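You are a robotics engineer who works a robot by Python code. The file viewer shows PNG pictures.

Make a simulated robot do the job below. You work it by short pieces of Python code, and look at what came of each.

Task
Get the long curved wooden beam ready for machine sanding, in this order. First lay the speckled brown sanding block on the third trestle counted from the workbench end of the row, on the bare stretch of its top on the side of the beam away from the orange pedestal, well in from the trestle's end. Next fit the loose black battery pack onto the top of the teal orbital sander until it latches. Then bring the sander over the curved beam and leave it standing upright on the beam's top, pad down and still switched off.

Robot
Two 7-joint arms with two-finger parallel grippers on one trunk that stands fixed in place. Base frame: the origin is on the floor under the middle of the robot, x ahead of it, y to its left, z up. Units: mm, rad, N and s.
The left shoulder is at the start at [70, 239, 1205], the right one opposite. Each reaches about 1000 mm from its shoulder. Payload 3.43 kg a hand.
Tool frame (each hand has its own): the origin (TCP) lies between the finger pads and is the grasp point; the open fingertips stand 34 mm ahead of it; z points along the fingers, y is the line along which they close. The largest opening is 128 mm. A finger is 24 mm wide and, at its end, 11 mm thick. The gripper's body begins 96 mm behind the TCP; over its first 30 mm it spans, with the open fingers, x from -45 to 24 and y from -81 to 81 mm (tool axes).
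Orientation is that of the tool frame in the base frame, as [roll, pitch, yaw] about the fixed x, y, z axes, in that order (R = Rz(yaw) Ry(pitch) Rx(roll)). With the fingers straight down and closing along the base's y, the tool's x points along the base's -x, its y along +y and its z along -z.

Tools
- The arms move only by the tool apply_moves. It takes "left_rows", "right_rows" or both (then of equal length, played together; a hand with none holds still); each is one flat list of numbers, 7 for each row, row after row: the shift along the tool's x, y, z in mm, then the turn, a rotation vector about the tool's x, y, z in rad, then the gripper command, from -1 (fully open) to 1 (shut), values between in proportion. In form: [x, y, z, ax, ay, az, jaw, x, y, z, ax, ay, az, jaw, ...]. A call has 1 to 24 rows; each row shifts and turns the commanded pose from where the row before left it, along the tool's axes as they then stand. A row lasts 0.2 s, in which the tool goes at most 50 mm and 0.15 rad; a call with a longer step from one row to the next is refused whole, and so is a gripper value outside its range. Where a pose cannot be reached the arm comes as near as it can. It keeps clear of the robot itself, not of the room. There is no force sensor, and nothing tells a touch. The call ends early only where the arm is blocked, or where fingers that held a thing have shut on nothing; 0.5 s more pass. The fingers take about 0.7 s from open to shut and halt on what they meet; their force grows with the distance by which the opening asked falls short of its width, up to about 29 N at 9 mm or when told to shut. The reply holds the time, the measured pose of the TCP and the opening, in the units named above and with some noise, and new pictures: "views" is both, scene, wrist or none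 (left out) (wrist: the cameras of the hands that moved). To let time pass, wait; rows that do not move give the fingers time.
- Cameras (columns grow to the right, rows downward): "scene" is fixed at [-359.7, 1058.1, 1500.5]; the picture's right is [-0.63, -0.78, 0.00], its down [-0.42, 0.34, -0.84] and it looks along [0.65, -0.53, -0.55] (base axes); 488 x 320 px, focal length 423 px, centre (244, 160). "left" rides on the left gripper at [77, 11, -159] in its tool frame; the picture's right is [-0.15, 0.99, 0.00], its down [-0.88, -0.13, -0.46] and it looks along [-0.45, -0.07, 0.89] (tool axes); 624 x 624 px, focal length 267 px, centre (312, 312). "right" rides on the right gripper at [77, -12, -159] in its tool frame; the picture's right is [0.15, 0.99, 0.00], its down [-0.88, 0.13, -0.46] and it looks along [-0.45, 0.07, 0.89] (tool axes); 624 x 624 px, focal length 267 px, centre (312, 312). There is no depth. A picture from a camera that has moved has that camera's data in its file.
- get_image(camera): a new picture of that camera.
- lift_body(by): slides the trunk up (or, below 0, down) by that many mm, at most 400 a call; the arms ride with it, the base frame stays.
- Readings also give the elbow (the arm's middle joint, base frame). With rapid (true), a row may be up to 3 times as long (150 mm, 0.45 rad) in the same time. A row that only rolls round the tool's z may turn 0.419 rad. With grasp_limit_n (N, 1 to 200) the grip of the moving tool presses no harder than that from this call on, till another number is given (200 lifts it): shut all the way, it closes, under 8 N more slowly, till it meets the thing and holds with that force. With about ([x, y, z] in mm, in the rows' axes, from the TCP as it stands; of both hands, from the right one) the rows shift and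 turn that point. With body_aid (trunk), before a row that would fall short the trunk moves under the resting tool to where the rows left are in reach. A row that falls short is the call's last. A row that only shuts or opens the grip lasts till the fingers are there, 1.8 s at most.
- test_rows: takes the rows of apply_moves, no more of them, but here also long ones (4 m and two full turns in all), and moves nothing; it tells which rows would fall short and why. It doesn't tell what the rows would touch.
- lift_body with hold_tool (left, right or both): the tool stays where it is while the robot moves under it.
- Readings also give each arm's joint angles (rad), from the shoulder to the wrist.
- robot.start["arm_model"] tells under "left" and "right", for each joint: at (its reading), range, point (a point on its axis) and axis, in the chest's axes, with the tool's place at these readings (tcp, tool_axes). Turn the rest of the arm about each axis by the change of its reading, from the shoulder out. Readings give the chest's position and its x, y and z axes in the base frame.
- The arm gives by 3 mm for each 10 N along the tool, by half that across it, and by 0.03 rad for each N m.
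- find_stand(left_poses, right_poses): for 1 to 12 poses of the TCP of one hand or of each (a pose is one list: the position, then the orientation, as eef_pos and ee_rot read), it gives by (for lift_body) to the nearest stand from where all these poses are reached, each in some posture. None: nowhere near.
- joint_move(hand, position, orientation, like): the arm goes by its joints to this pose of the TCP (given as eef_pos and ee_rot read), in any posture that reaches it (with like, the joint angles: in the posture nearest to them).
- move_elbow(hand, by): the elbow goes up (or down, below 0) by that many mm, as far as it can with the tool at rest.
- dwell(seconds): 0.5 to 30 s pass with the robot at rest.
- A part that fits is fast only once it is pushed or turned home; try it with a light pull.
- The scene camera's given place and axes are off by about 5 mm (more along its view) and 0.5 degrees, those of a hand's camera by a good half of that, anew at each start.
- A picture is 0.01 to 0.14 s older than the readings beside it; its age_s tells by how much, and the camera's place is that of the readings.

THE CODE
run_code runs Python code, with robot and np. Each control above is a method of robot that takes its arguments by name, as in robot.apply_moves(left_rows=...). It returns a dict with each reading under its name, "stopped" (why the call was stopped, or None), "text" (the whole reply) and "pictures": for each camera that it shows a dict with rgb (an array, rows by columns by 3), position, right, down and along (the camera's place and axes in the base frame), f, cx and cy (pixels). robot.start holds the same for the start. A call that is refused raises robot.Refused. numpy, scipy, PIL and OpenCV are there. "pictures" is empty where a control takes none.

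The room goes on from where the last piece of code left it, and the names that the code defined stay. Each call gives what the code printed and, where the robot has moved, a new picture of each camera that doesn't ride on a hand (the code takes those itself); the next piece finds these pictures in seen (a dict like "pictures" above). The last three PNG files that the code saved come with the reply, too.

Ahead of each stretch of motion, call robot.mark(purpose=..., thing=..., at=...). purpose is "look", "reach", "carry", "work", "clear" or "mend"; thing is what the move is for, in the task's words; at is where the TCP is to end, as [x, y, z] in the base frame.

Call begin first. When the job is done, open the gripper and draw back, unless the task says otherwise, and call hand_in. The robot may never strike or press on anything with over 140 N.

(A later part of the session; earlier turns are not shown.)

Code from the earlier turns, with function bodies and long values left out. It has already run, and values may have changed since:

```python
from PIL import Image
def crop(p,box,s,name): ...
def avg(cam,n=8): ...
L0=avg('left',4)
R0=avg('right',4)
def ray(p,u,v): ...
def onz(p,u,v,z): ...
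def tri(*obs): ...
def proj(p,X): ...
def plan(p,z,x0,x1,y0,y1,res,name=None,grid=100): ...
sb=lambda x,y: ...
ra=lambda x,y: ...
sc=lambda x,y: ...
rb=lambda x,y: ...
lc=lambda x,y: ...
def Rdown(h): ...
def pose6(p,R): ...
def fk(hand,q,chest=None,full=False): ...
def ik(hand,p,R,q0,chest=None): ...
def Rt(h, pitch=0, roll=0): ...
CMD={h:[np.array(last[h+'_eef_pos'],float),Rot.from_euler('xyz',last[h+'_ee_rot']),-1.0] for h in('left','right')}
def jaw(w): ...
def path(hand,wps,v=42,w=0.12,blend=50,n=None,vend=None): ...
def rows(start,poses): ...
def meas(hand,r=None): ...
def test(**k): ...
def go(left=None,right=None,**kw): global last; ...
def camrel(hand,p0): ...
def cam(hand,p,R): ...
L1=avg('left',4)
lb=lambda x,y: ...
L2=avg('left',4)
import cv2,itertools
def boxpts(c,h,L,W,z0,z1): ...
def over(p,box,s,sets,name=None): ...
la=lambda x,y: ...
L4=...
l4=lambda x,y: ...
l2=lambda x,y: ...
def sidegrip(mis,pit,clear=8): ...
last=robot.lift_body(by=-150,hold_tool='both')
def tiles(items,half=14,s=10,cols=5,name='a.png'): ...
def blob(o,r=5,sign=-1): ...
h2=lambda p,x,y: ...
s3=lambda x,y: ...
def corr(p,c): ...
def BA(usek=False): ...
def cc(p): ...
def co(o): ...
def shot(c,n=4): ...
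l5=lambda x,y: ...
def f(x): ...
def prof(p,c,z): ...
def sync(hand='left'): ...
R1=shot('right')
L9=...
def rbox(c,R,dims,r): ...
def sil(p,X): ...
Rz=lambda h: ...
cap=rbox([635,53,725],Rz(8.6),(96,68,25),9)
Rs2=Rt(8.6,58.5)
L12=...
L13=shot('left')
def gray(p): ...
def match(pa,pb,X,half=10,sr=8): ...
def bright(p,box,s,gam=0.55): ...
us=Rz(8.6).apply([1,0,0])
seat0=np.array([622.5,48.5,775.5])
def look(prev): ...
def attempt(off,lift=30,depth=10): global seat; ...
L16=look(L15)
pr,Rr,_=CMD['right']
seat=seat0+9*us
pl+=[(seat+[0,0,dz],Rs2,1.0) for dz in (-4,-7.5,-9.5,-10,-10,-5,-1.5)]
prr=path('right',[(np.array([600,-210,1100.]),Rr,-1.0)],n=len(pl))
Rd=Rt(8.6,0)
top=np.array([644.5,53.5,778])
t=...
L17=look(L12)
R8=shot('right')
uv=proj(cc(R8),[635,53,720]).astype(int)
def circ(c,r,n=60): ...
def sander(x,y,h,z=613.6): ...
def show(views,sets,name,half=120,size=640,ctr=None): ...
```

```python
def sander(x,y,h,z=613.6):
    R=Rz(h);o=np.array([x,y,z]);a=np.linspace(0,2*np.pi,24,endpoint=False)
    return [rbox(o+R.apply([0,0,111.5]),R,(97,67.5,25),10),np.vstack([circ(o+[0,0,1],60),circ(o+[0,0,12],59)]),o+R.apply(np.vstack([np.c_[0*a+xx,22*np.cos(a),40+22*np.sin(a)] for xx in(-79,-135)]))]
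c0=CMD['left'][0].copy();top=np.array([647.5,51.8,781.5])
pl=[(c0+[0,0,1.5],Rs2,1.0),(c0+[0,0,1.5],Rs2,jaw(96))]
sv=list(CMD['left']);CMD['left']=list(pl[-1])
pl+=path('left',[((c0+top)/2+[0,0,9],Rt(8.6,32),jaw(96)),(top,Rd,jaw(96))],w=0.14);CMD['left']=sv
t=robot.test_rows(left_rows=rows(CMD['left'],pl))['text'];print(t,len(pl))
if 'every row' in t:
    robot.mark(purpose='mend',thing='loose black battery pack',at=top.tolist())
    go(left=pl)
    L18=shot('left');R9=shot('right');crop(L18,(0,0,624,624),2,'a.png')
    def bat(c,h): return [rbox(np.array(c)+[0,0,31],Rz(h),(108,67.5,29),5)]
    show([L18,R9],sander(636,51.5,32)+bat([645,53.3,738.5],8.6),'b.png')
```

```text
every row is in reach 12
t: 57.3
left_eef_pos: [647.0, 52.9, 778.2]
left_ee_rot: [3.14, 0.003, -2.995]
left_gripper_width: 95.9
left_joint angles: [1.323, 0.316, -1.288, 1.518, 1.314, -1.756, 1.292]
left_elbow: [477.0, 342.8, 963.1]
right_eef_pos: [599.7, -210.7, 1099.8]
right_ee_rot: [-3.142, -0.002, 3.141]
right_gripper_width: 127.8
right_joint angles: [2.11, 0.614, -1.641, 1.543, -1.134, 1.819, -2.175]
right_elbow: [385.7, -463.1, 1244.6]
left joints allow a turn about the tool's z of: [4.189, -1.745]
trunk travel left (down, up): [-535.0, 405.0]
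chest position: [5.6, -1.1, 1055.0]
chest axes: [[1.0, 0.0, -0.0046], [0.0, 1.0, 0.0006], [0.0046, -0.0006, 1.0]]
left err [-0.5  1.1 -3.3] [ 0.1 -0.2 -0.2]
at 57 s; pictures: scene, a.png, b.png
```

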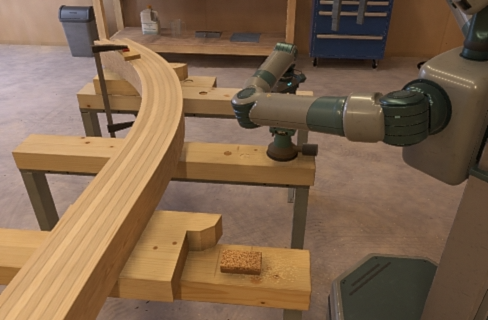

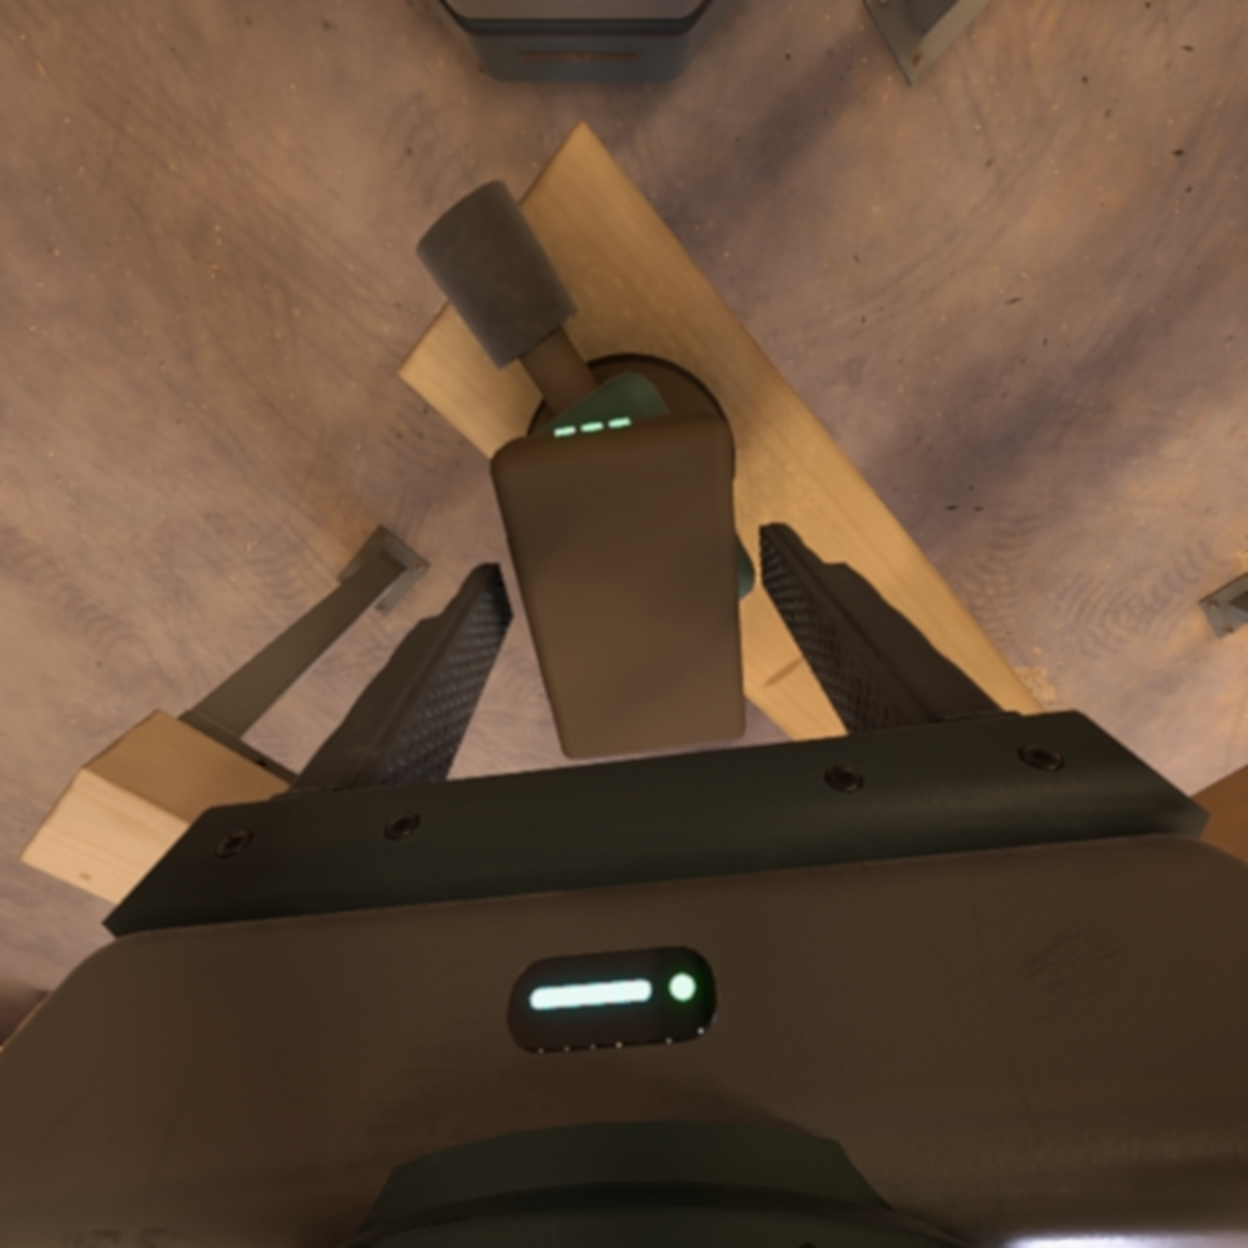

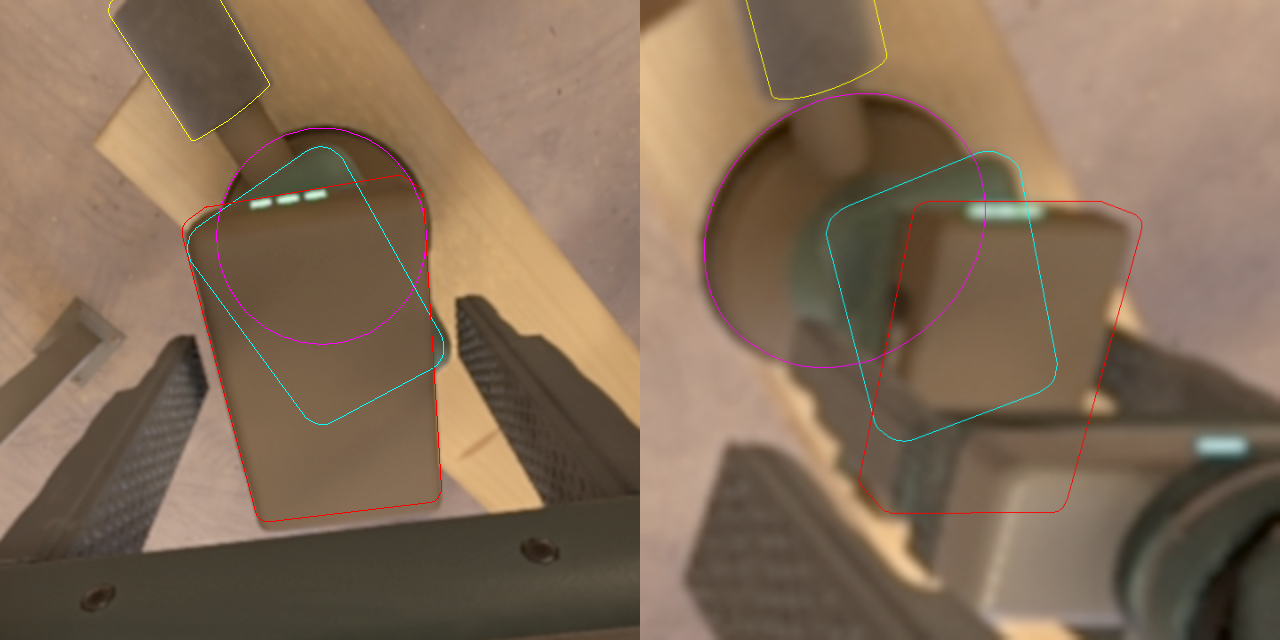

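```python
hs=33;ctr=np.array([637,51.3,781.5])
pl=[(top,Rd,1.0)]+[(top+(ctr-top)*k+[0,0,dz],Rd,1.0) for k,dz in((0,5),(0.4,18),(1,28))]
wts=np.array([.5,1,1,1,1,1,1,.7,.35]);hh=8.6+np.cumsum(wts)/wts.sum()*(hs-180-8.6)
pl+=[(ctr+[0,0,28],Rt(h,0),1.0) for h in hh]
rw=rows(CMD['left'],pl);print(np.round(np.array(rw).reshape(-1,7),3).tolist())
_rows=rows
def rows(start,poses): return [0.0 if abs(x)<1e-7 else x for x in _rows(start,poses)]
t=robot.test_rows(left_rows=rows(CMD['left'],pl))['text'];print(t,len(pl))
if 'every row' in t:
    robot.mark(purpose='mend',thing='loose black battery pack',at=(ctr+[0,0,25]).tolist())
    go(left=pl)
    L19=shot('left');R10=shot('right');crop(L19,(0,0,624,624),2,'a.png')
    show([L19,R10],sander(636.5,52.5,33)+bat(meas('left')[0]-[0,0,39.7],33),'b.png')
```

```text
[[0.0, 0.0, 0.0, 0.0, 0.0, 0.0, 1.0], [0.0, 0.0, -5.0, 0.0, 0.0, 0.0, 1.0], [4.183, 0.43, -13.0, 0.0, 0.0, 0.0, 1.0], [6.274, 0.645, -10.0, 0.0, 0.0, 0.0, 1.0], [0.0, 0.0, 0.0, 0.0, 0.0, 0.18, 1.0], [0.0, 0.0, 0.0, 0.0, 0.0, 0.36, 1.0], [0.0, 0.0, 0.0, 0.0, 0.0, 0.36, 1.0], [0.0, 0.0, 0.0, 0.0, 0.0, 0.36, 1.0], [0.0, 0.0, 0.0, 0.0, 0.0, 0.36, 1.0], [0.0, 0.0, 0.0, 0.0, 0.0, 0.36, 1.0], [0.0, 0.0, 0.0, 0.0, 0.0, 0.36, 1.0], [0.0, 0.0, 0.0, 0.0, 0.0, 0.252, 1.0], [0.0, 0.0, 0.0, 0.0, 0.0, 0.126, 1.0]]
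every row is in reach 13
t: 60.8
left_eef_pos: [636.7, 52.5, 806.2]
left_ee_rot: [-3.141, 0.001, 0.579]
left_gripper_width: 67.8
left_joint angles: [1.466, 0.349, -1.44, 1.567, 1.468, -1.665, -1.354]
left_elbow: [482.4, 354.8, 1018.7]
right_eef_pos: [599.8, -210.6, 1099.7]
right_ee_rot: [-3.142, -0.002, 3.141]
right_gripper_width: 127.8
right_joint angles: [2.11, 0.614, -1.641, 1.545, -1.134, 1.819, -2.173]
right_elbow: [385.7, -463.1, 1244.6]
left joints allow a turn about the tool's z of: [1.571, -4.363]
trunk travel left (down, up): [-535.0, 405.0]
chest position: [5.9, -1.1, 1055.4]
chest axes: [[1.0, 0.0, -0.005], [0.0, 1.0, 0.0005], [0.005, -0.0005, 1.0]]
left err [-0.3  1.2 -3.3] [-0.   0.1  0.2]
at 61 s; pictures: scene, a.png, b.png
```

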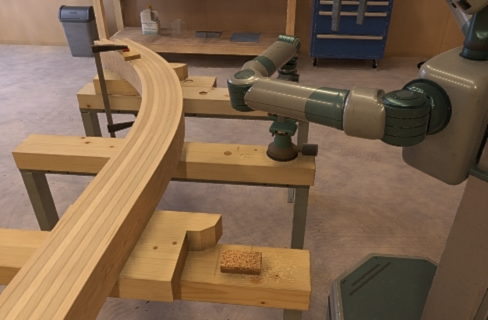

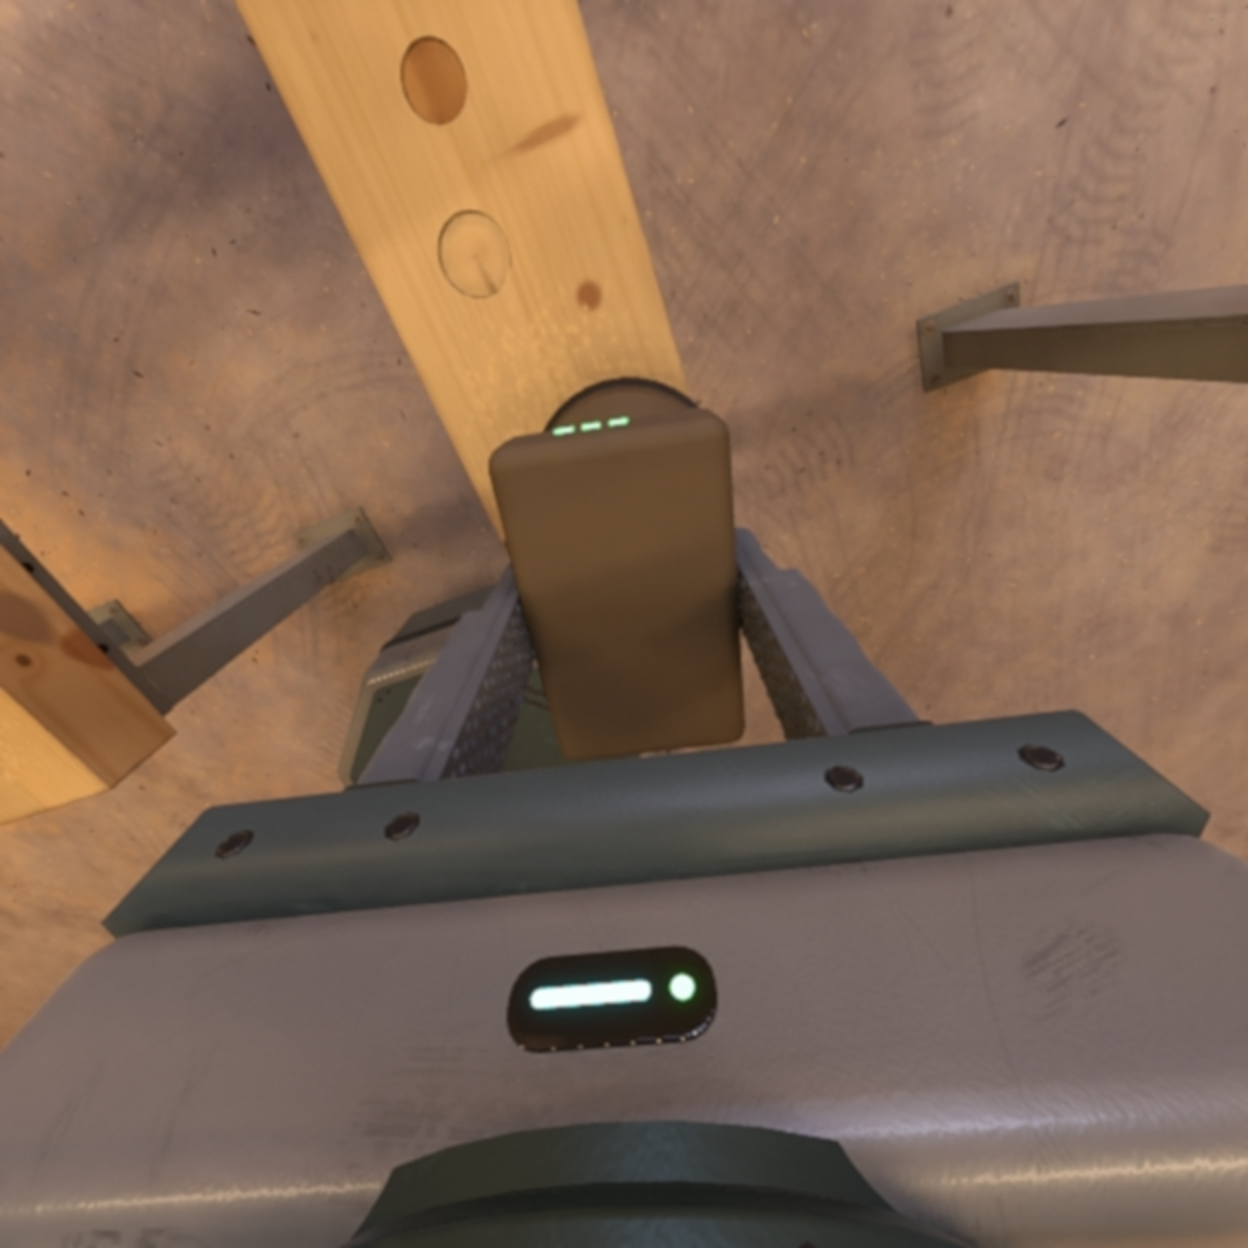

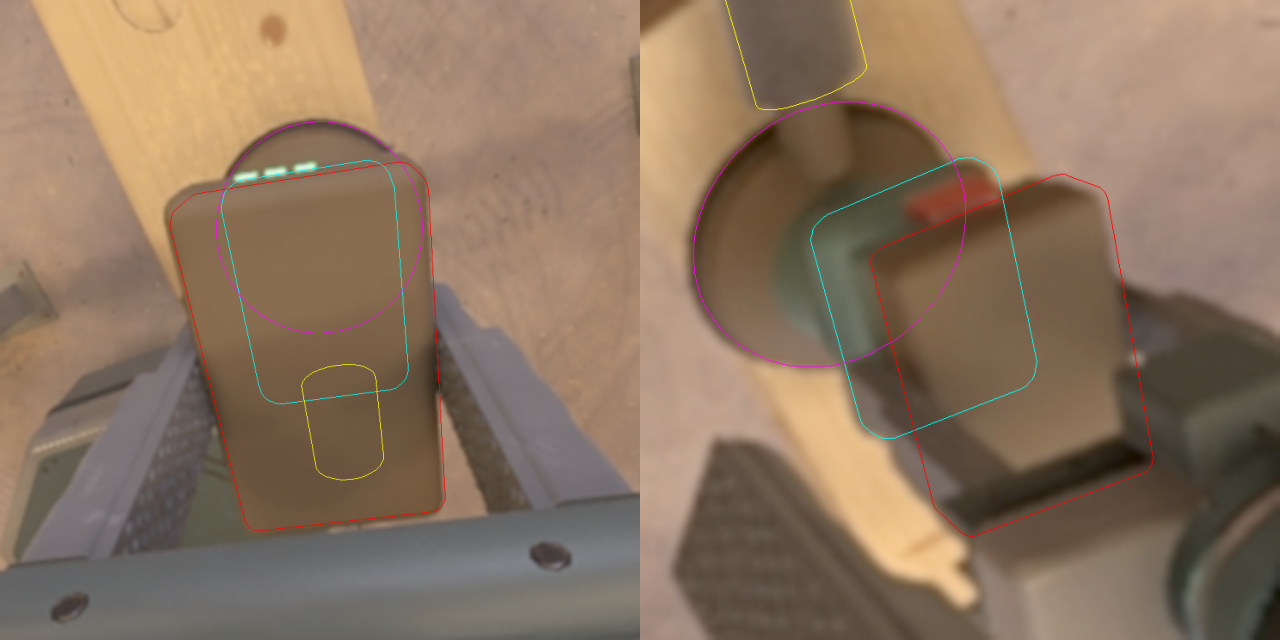

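```python
Rf=CMD['left'][1];seatf=ctr+[-0.8,-0.3,0]
pl=[(seatf+[0,0,dz],Rf,1.0) for dz in (21,12,5,1,-2,-5.5,-9,-11.5,-12.5,-12.5)]
robot.mark(purpose='work',thing='loose black battery pack',at=[636,52.5,778])
go(left=pl)
L20=shot('left');R11=shot('right');S5=shot('scene')
show([L20,R11],sander(636.5,52.5,33)+bat(meas('left')[0]-[0,0,39.7],33),'b.png')
crop(S5,(250,100,330,180),10,'c.png')
```

```text
t: 63.0
left_eef_pos: [634.6, 52.4, 777.9]
left_ee_rot: [3.14, 0.003, 0.576]
left_gripper_width: 67.8
left_joint angles: [1.436, 0.349, -1.475, 1.557, 1.443, -1.616, -1.365]
left_elbow: [479.8, 356.4, 1004.3]
right_eef_pos: [599.2, -210.6, 1101.2]
right_ee_rot: [-3.142, -0.001, 3.141]
right_gripper_width: 127.8
right_joint angles: [2.107, 0.613, -1.642, 1.538, -1.136, 1.819, -2.176]
right_elbow: [393.8, -460.4, 1243.8]
left joints allow a turn about the tool's z of: [1.571, -4.538]
trunk travel left (down, up): [-535.0, 405.0]
chest position: [2.0, -1.1, 1056.3]
chest axes: [[1.0, 0.0001, -0.0021], [-0.0001, 1.0, 0.0006], [0.0021, -0.0006, 1.0]]
left err [-1.6  1.4  8.9] [-0.2  0.1  0. ]
at 63 s; pictures: scene, b.png, c.png
```

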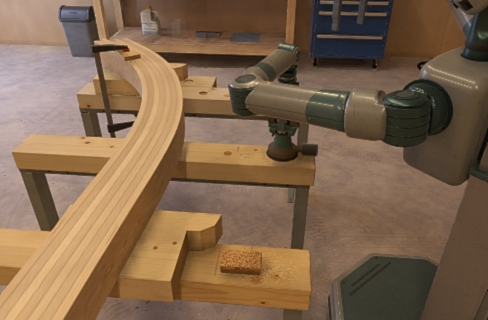

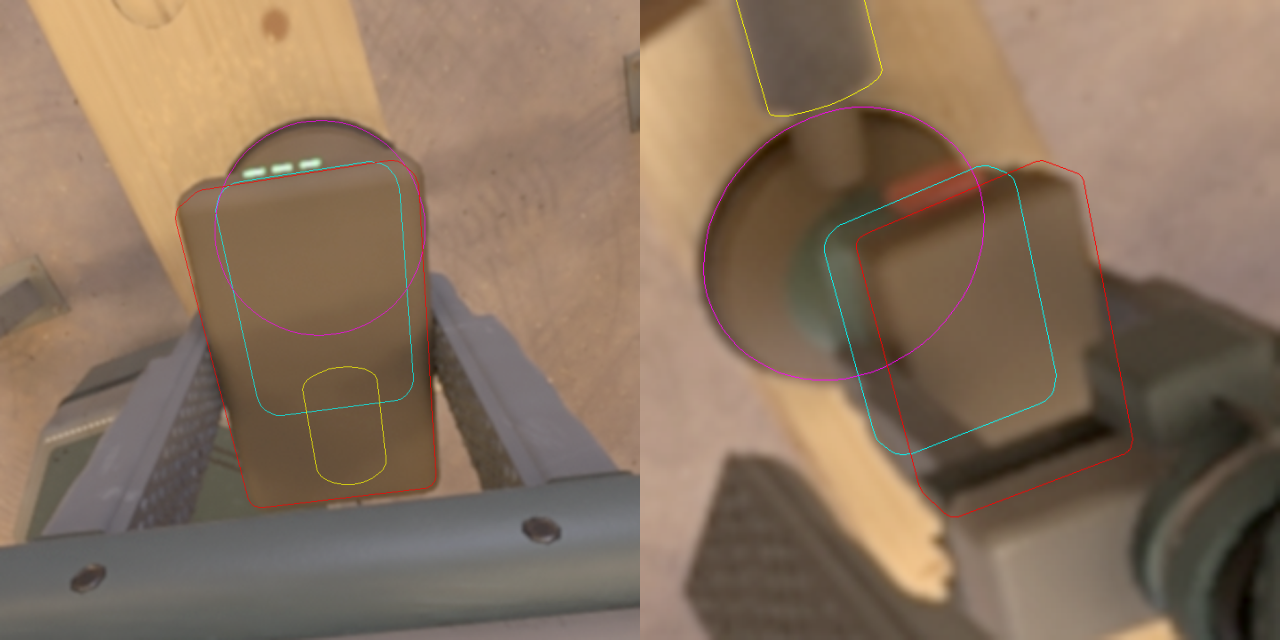

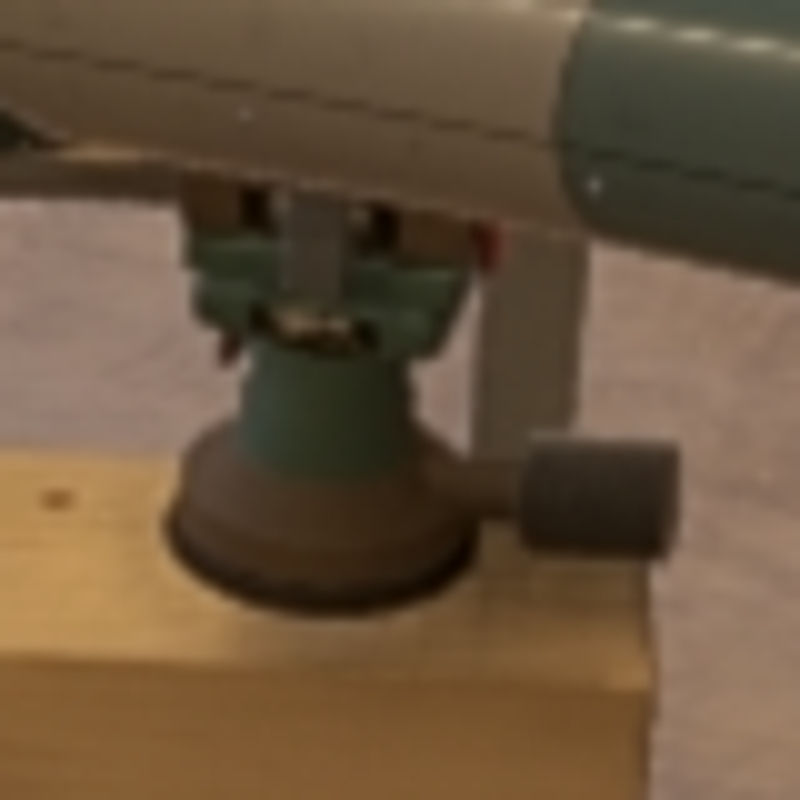

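```python
robot.mark(purpose='work',thing='loose black battery pack',at=[636,52.5,790])
go(left=[(seatf+[0,0,dz],Rf,1.0) for dz in (-6,0,4,9,13,15)])
L21=shot('left');R12=shot('right');S6=shot('scene')
show([L21,R12],sander(636.5,52.5,33),'b.png')
Image.fromarray(np.hstack([over(p_,(250,100,330,180),8,[]) for p_ in(S5,S6)])).save('c.png')
```

```text
t: 64.5
left_eef_pos: [636.3, 52.6, 786.9]
left_ee_rot: [-3.138, -0.003, 0.577]
left_gripper_width: 67.8
left_joint angles: [1.452, 0.347, -1.464, 1.569, 1.452, -1.637, -1.351]
left_elbow: [482.3, 355.9, 1008.2]
right_eef_pos: [600.6, -210.7, 1100.4]
right_ee_rot: [-3.142, -0.002, 3.141]
right_gripper_width: 127.8
right_joint angles: [2.112, 0.614, -1.641, 1.545, -1.133, 1.82, -2.171]
right_elbow: [385.6, -460.2, 1242.0]
left joints allow a turn about the tool's z of: [1.571, -4.363]
trunk travel left (down, up): [-535.0, 405.0]
chest position: [6.6, -1.1, 1054.4]
chest axes: [[1.0, 0.0, -0.006], [0.0, 1.0, 0.0005], [0.006, -0.0005, 1.0]]
left err [ 0.1  1.6 -9.6] [ 0.3 -0.   0.1]
at 65 s; pictures: scene, b.png, c.png
```

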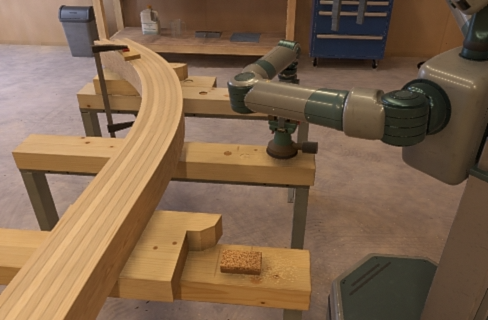

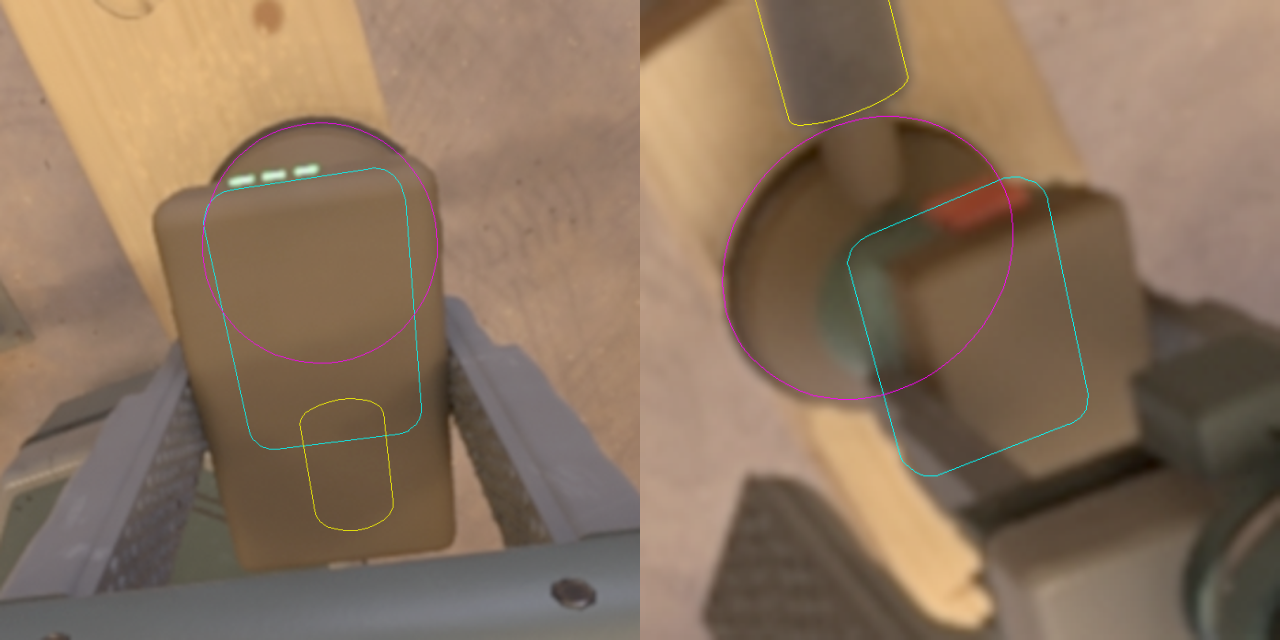

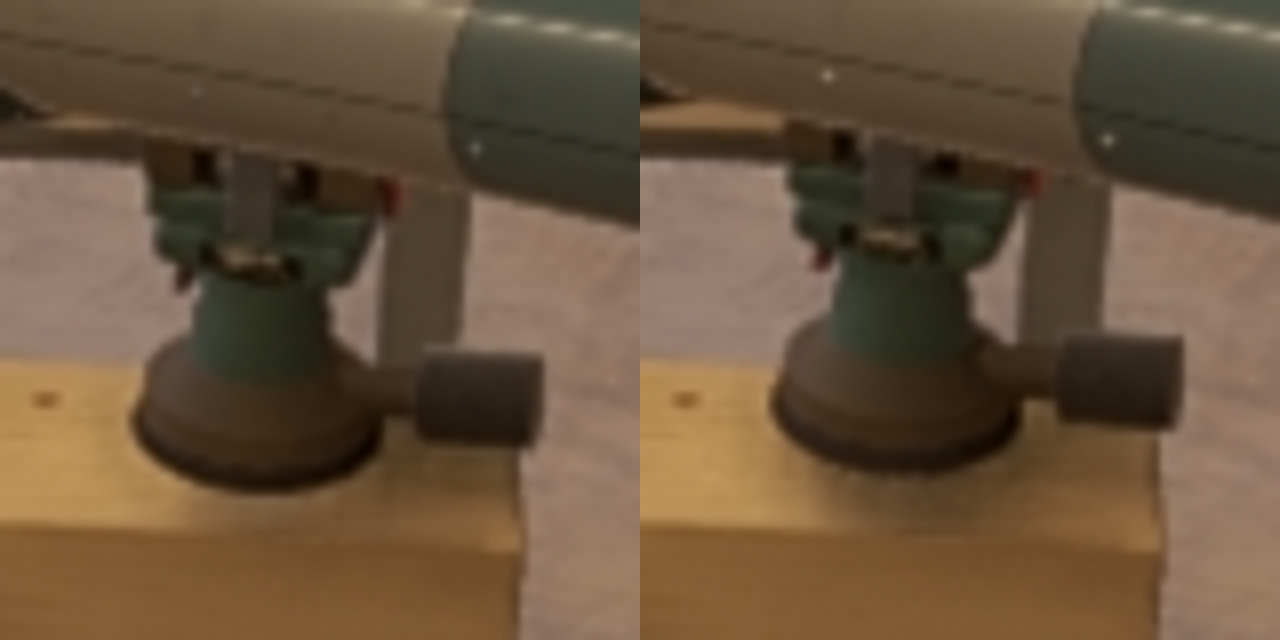

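```python
L22=shot('left')
def ledc(p):
    w=np.clip(p['rgb'][203:224,272:320,1].astype(float)-140,0,None);Y,X=np.mgrid[203:224,272:320]+.5;return round((w*X).sum()/w.sum(),2),round((w*Y).sum()/w.sum(),2)
print([ledc(p_) for p_ in(L19,L20,L21,L22)])
ims=[plan(cc(p_),810,480,800,480,880,0.8,None,50) for p_ in(L0,L1,L2,L4,R0,S6)]
Image.fromarray(np.vstack([np.hstack(ims[:3]),np.hstack(ims[3:])])).save('a.png')
nb=np.array([np.cos(np.radians(40)),np.sin(np.radians(40)),0])
for p_ in(L9,L13,L16):
  out=[]
  for x in (470,510,550,590,615):
    o=cc(p_)['position'];ys=np.arange(270,335);col=p_['rgb'][270:335,x-2:x+3,1].astype(float).mean(1);k=np.argmax(np.diff(col));y=ys[k]+1
    o,d=ray(cc(p_),x+.5,y);X=o+d*((np.array([650,530,0])-o)@nb)/(d@nb);out.append(X.round(1).tolist())
  print(out)
crop(L9,(380,260,624,345),5,'b.png')
```

```text
[(np.float64(295.44), np.float64(213.04)), (np.float64(295.51), np.float64(213.06)), (np.float64(295.54), np.float64(213.08)), (np.float64(295.45), np.float64(213.04))]
[[838.2, 305.8, 810.4], [806.1, 344.0, 809.4], [778.3, 377.0, 809.9], [754.0, 406.0, 810.3], [740.2, 422.5, 809.5]]
[[838.4, 305.5, 810.0], [806.4, 343.6, 809.9], [778.7, 376.6, 809.7], [754.6, 405.4, 810.8], [740.8, 421.7, 810.8]]
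[[832.8, 312.1, 809.9], [799.7, 351.5, 809.4], [771.1, 385.6, 810.4], [745.9, 415.7, 810.0], [731.8, 432.5, 811.1]]
at 65 s; pictures: a.png, b.png
```

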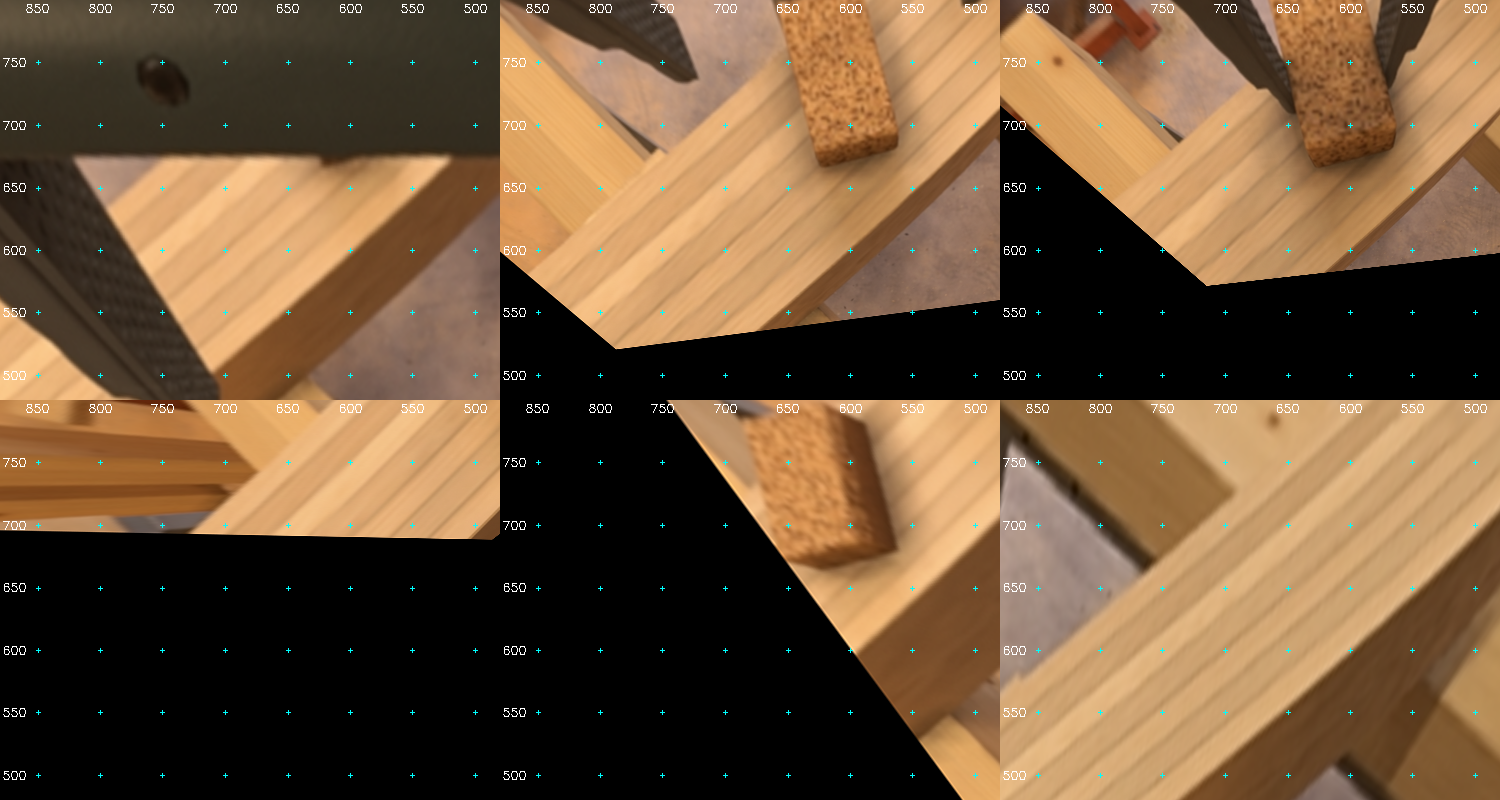

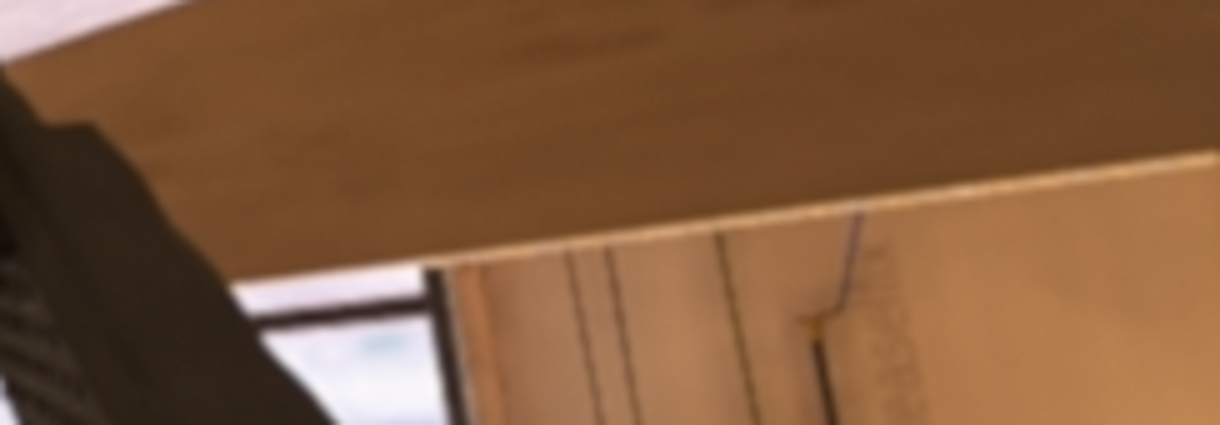

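```python
Re=Rt(-132,0);dest=np.array([645,663.5,978.])
pl=path('left',[(np.array([637,62,930]),Rf,1),(np.array([641,330,1028]),Rt(-142,0),1),(dest+[0,0,46],Re,1),(dest+[0,0,22],Re,1)],v=38,blend=90,vend=5)
print(len(pl));print(np.array([p[0] for p in pl]).round().tolist())
t=robot.test_rows(left_rows=rows(CMD['left'],pl[:24]))['text'];print(t)
q=np.array(last['left_joint angles']);ch=last['chest position']
for p,R,j in pl[::2]+pl[-1:]:
    q,e=ik('left',p,R,q,ch);print(p.round(),np.round(q,2).tolist(),round(e,1))
```

```text
24
[[636.0, 52.0, 811.0], [636.0, 55.0, 840.0], [637.0, 58.0, 876.0], [637.0, 69.0, 907.0], [637.0, 88.0, 931.0], [638.0, 115.0, 949.0], [638.0, 150.0, 962.0], [639.0, 184.0, 975.0], [639.0, 218.0, 987.0], [640.0, 253.0, 1000.0], [640.0, 288.0, 1010.0], [641.0, 323.0, 1018.0], [641.0, 358.0, 1024.0], [642.0, 394.0, 1027.0], [642.0, 431.0, 1027.0], [643.0, 468.0, 1026.0], [643.0, 504.0, 1026.0], [644.0, 541.0, 1025.0], [644.0, 578.0, 1025.0], [644.0, 614.0, 1025.0], [645.0, 644.0, 1024.0], [645.0, 661.0, 1020.0], [645.0, 664.0, 1007.0], [645.0, 664.0, 1000.0]]
every row is in reach
[636.  52. 811.] [1.48, 0.35, -1.45, 1.56, 1.48, -1.66, -1.37] 0.0
[637.  58. 876.] [1.56, 0.36, -1.4, 1.56, 1.56, -1.74, -1.37] 0.0
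[637.  88. 931.] [1.63, 0.4, -1.36, 1.56, 1.63, -1.81, -1.39] 0.0
[638. 150. 962.] [1.67, 0.51, -1.33, 1.57, 1.66, -1.85, -1.45] 0.0
[639. 218. 987.] [1.7, 0.63, -1.31, 1.57, 1.68, -1.9, -1.54] 0.0
[ 640.  288. 1010.] [1.73, 0.73, -1.3, 1.53, 1.68, -1.95, -1.65] 0.0
[ 641.  358. 1024.] [1.76, 0.82, -1.3, 1.46, 1.66, -1.99, -1.78] 0.0
[ 642.  431. 1027.] [1.79, 0.89, -1.34, 1.37, 1.63, -1.99, -1.92] 0.0
[ 643.  504. 1026.] [1.81, 0.95, -1.37, 1.24, 1.57, -1.99, -2.08] 0.0
[ 644.  578. 1025.] [1.83, 0.97, -1.4, 1.05, 1.5, -1.98, -2.27] 0.0
[ 645.  644. 1024.] [1.86, 0.94, -1.44, 0.79, 1.43, -1.95, -2.47] 0.0
[ 645.  664. 1007.] [1.84, 0.94, -1.45, 0.73, 1.42, -1.92, -2.53] 0.0
[ 645.  664. 1000.] [1.83, 0.94, -1.44, 0.75, 1.42, -1.91, -2.52] 0.0
at 65 s; pictures: scene
```

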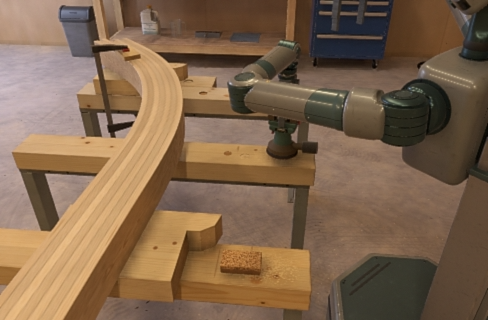

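```python
robot.mark(purpose='carry',thing='teal orbital sander',at=[645,665,975])
go(left=pl)
L23=shot('left');S7=shot('scene');print(ledc(L23))
crop(L23,(0,0,624,624),2,'a.png')
p,R=meas('left');show([S7],sander(p[0],p[1],48,p[2]-164.6),'b.png',half=190,size=900)
plan(cc(L23),810.5,450,900,450,900,0.6,'c.png',50)
```

```text
t: 70.7
left_eef_pos: [645.4, 665.6, 997.5]
left_ee_rot: [3.138, -0.002, 0.835]
left_gripper_width: 67.8
left_joint angles: [1.927, 0.965, -1.667, 0.798, 1.576, -1.845, -2.48]
left_elbow: [325.4, 573.9, 1148.4]
right_eef_pos: [601.8, -208.4, 1100.0]
right_ee_rot: [-3.138, -0.002, 3.141]
right_gripper_width: 127.8
right_joint angles: [2.122, 0.614, -1.66, 1.541, -1.124, 1.81, -2.18]
right_elbow: [385.2, -460.3, 1246.3]
left joints allow a turn about the tool's z of: [0.524, -5.411]
trunk travel left (down, up): [-535.0, 405.0]
chest position: [6.8, 2.7, 1053.3]
chest axes: [[1.0, 0.0, -0.0055], [0.0, 1.0, -0.0026], [0.0055, 0.0026, 1.0]]
left err [ 0.4  2.1 -2.5] [-0.1 -0.2 -0.2]
(np.float64(295.37), np.float64(213.01))
at 71 s; pictures: scene, a.png, b.png, c.png
```

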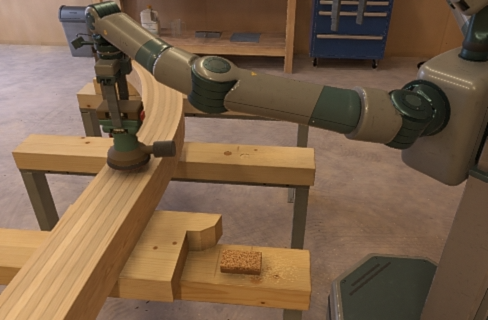

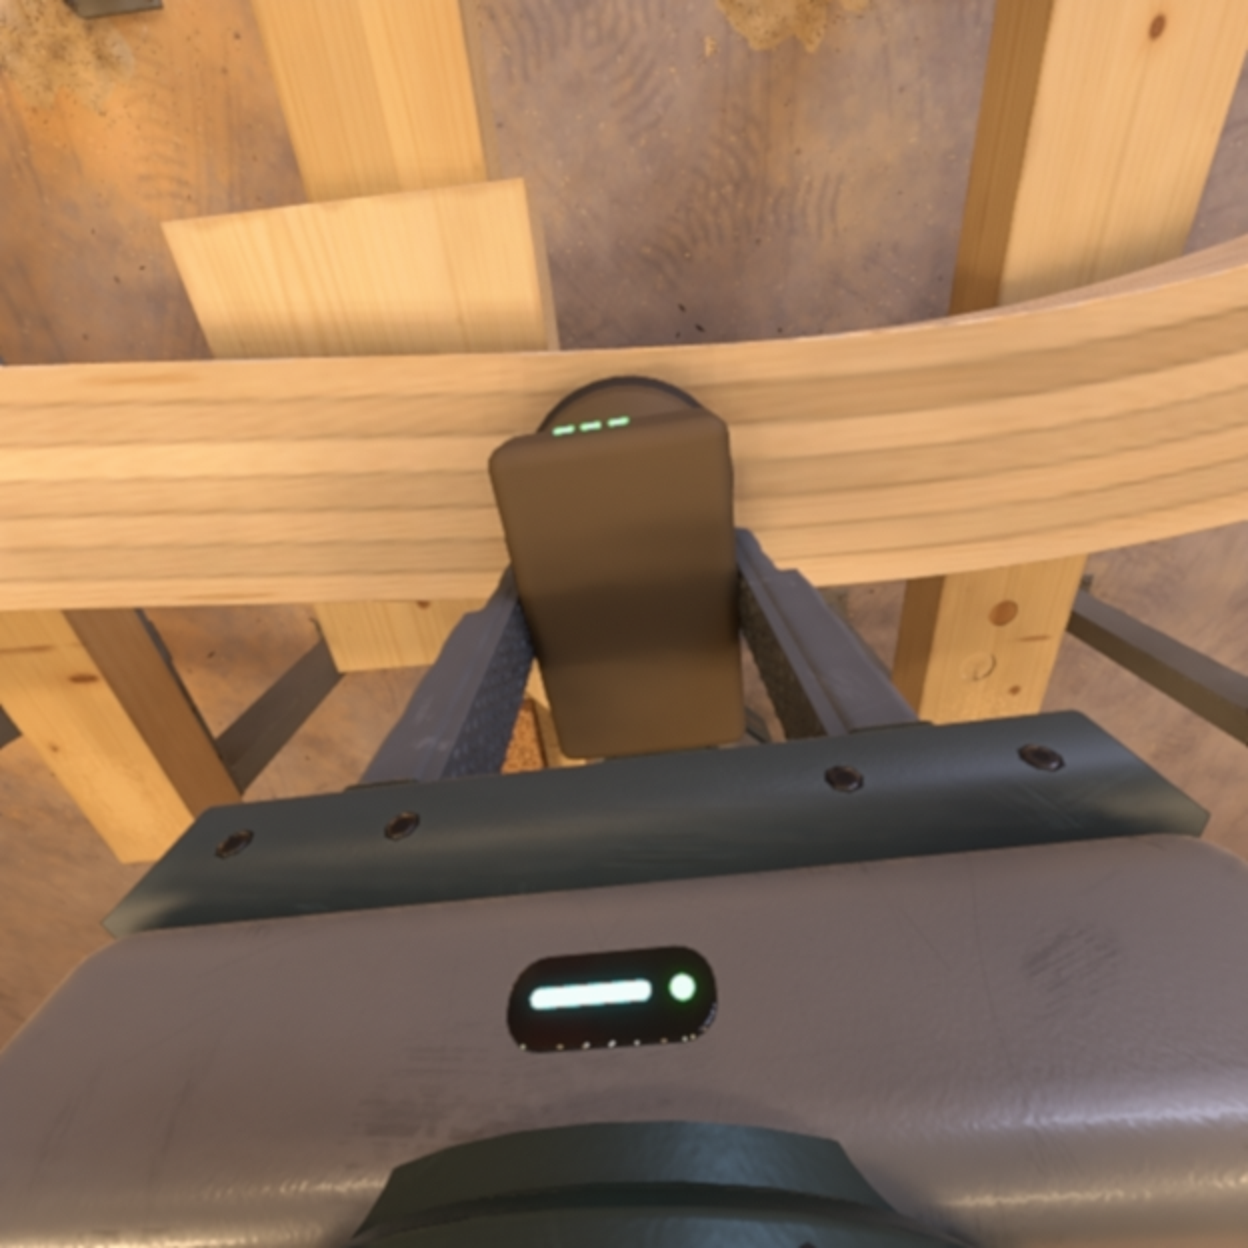

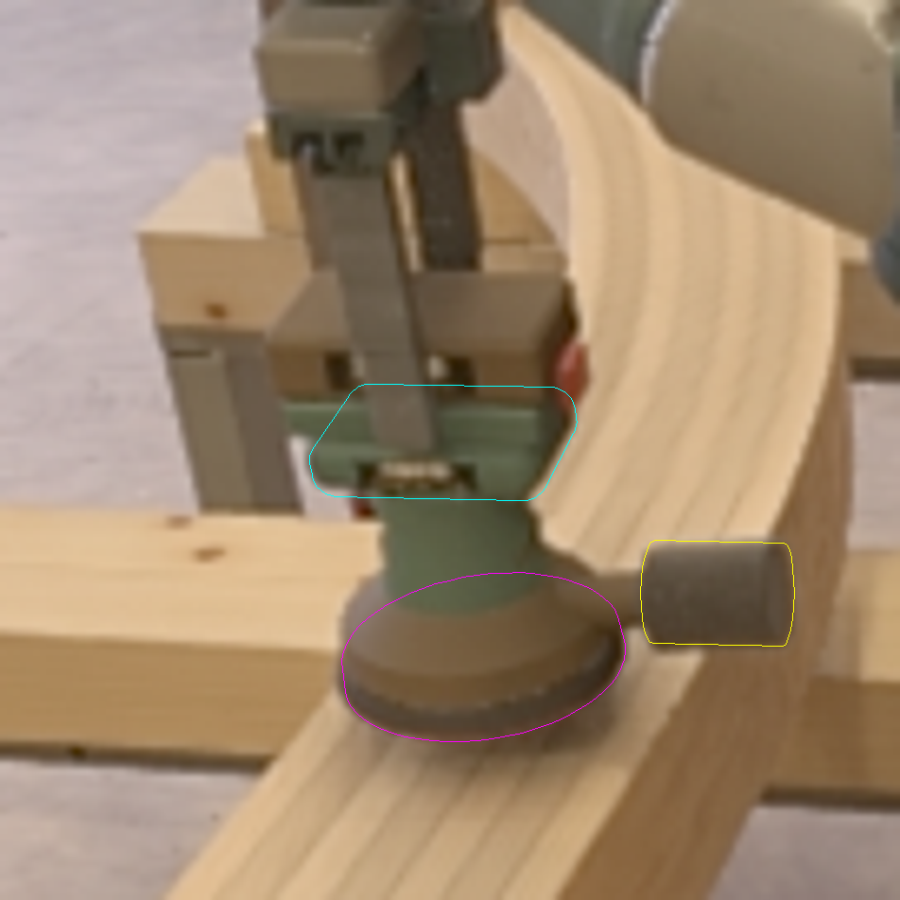

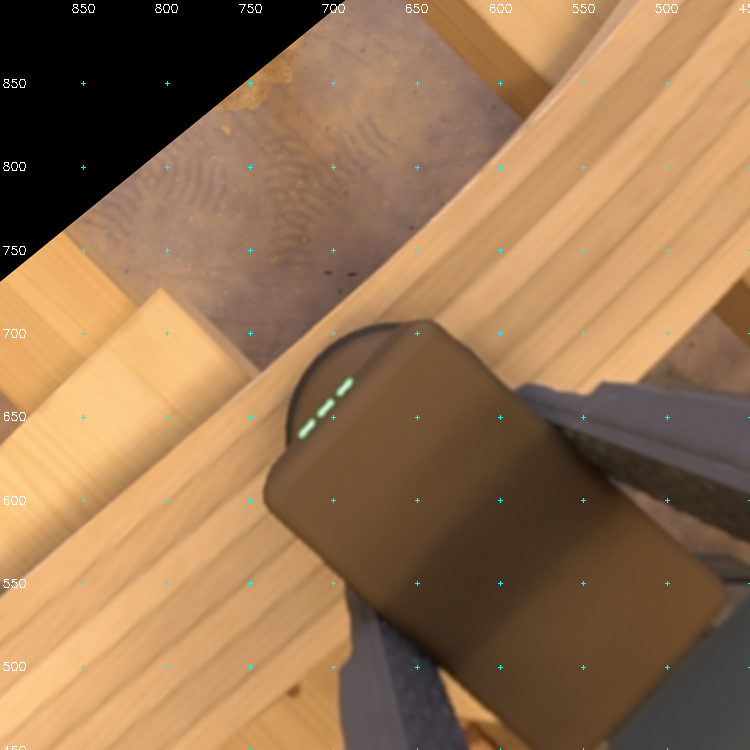

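```python
dest=np.array([644,662.5,977.6])
robot.mark(purpose='carry',thing='teal orbital sander',at=[644.5,664.5,975])
go(left=[(dest+[0,0,dz],Re,1.0) for dz in (16,9,4,1,-1.5,-3.5,-4.5)])
L24=shot('left');S8=shot('scene');print(ledc(L24))
p,R=meas('left');show([S8,L24],sander(p[0],p[1],48,810.5),'b.png',half=150)
```

```text
t: 72.2
left_eef_pos: [644.0, 663.7, 974.9]
left_ee_rot: [3.138, -0.001, 0.835]
left_gripper_width: 67.8
left_joint angles: [1.883, 0.991, -1.655, 0.846, 1.58, -1.812, -2.457]
left_elbow: [319.3, 579.2, 1129.6]
right_eef_pos: [601.5, -208.9, 1100.0]
right_ee_rot: [-3.14, -0.002, 3.141]
right_gripper_width: 127.8
right_joint angles: [2.122, 0.614, -1.66, 1.541, -1.126, 1.81, -2.18]
right_elbow: [384.3, -460.7, 1243.7]
left joints allow a turn about the tool's z of: [0.524, -5.411]
trunk travel left (down, up): [-535.0, 405.0]
chest position: [6.4, 2.3, 1053.5]
chest axes: [[1.0, 0.0, -0.0051], [0.0, 1.0, -0.0021], [0.0051, 0.0021, 1.0]]
left err [0.  1.2 1.8] [-0.1 -0.2 -0.2]
(np.float64(295.45), np.float64(213.01))
at 72 s; pictures: scene, b.png
```

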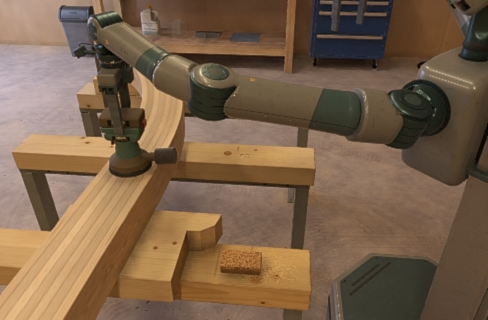

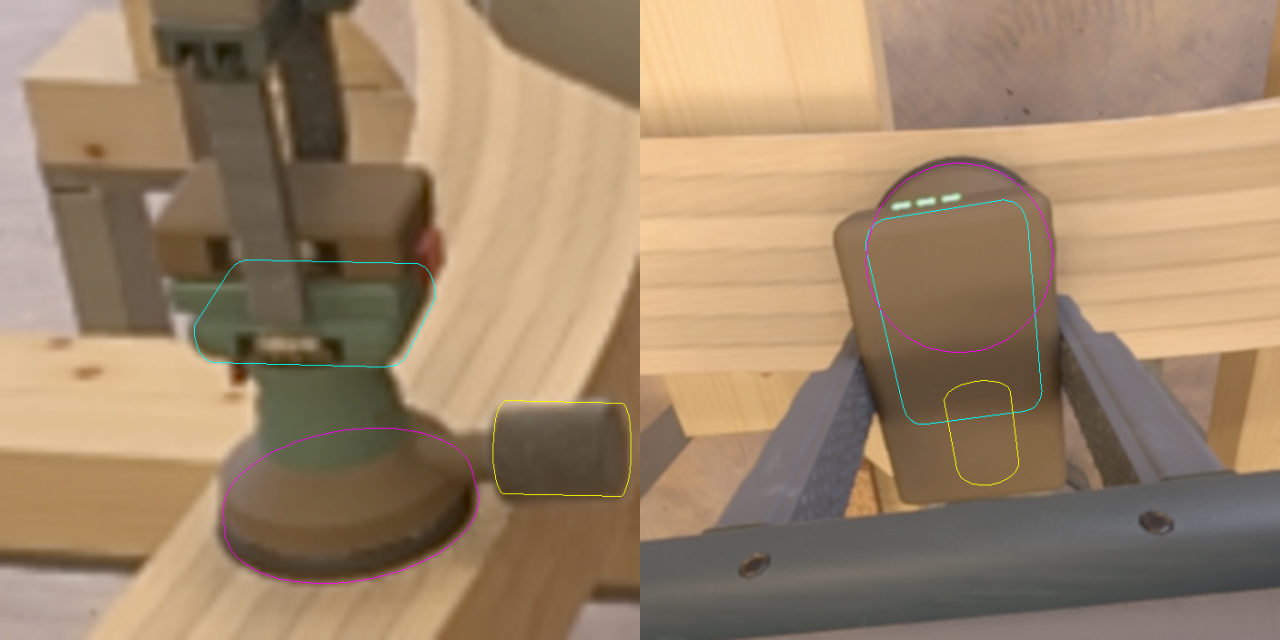

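```python
c0=CMD['left'][0].copy();bk=Rz(-132).apply([1,0,0]);end=c0+bk*150+[0,0,115]
pl=[(c0,Re,jaw(108))]
sv=list(CMD['left']);CMD['left']=list(pl[-1])
pl+=path('left',[(c0+bk*15+[0,0,75],Rt(-132,-5),jaw(120)),(end,Rt(-132,-22),-1)],v=34,blend=40);CMD['left']=sv
t=robot.test_rows(left_rows=rows(CMD['left'],pl))['text'];print(t,len(pl))
if 'every row' in t:
    robot.mark(purpose='clear',thing='teal orbital sander',at=end.tolist())
    go(left=pl)
    L25=shot('left');S9=shot('scene');crop(L25,(0,0,624,624),2,'a.png');crop(S9,(0,0,488,320),3,'b.png')
    show([S9,L25],sander(645,665,48,810.5),'c.png',half=150)
```

```text
every row is in reach 10
t: 75.7
left_eef_pos: [545.5, 551.8, 1084.8]
left_ee_rot: [3.139, -0.383, 0.837]
left_gripper_width: 124.9
left_joint angles: [2.154, 1.223, -1.613, 1.766, 1.473, -1.939, -1.857]
left_elbow: [217.2, 630.9, 1150.5]
right_eef_pos: [600.4, -209.5, 1099.7]
right_ee_rot: [-3.14, -0.002, 3.141]
right_gripper_width: 127.8
right_joint angles: [2.119, 0.611, -1.66, 1.539, -1.127, 1.808, -2.182]
right_elbow: [388.4, -457.8, 1247.2]
left joints allow a turn about the tool's z of: [1.047, -4.887]
trunk travel left (down, up): [-535.0, 405.0]
chest position: [4.2, 2.4, 1054.4]
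chest axes: [[1.0, 0.0, -0.0037], [0.0, 1.0, -0.001], [0.0037, 0.001, 1.0]]
left err [ 1.9  0.8 -3.3] [-0.1 -0.1 -0.1]
at 76 s; pictures: scene, a.png, b.png, c.png
```

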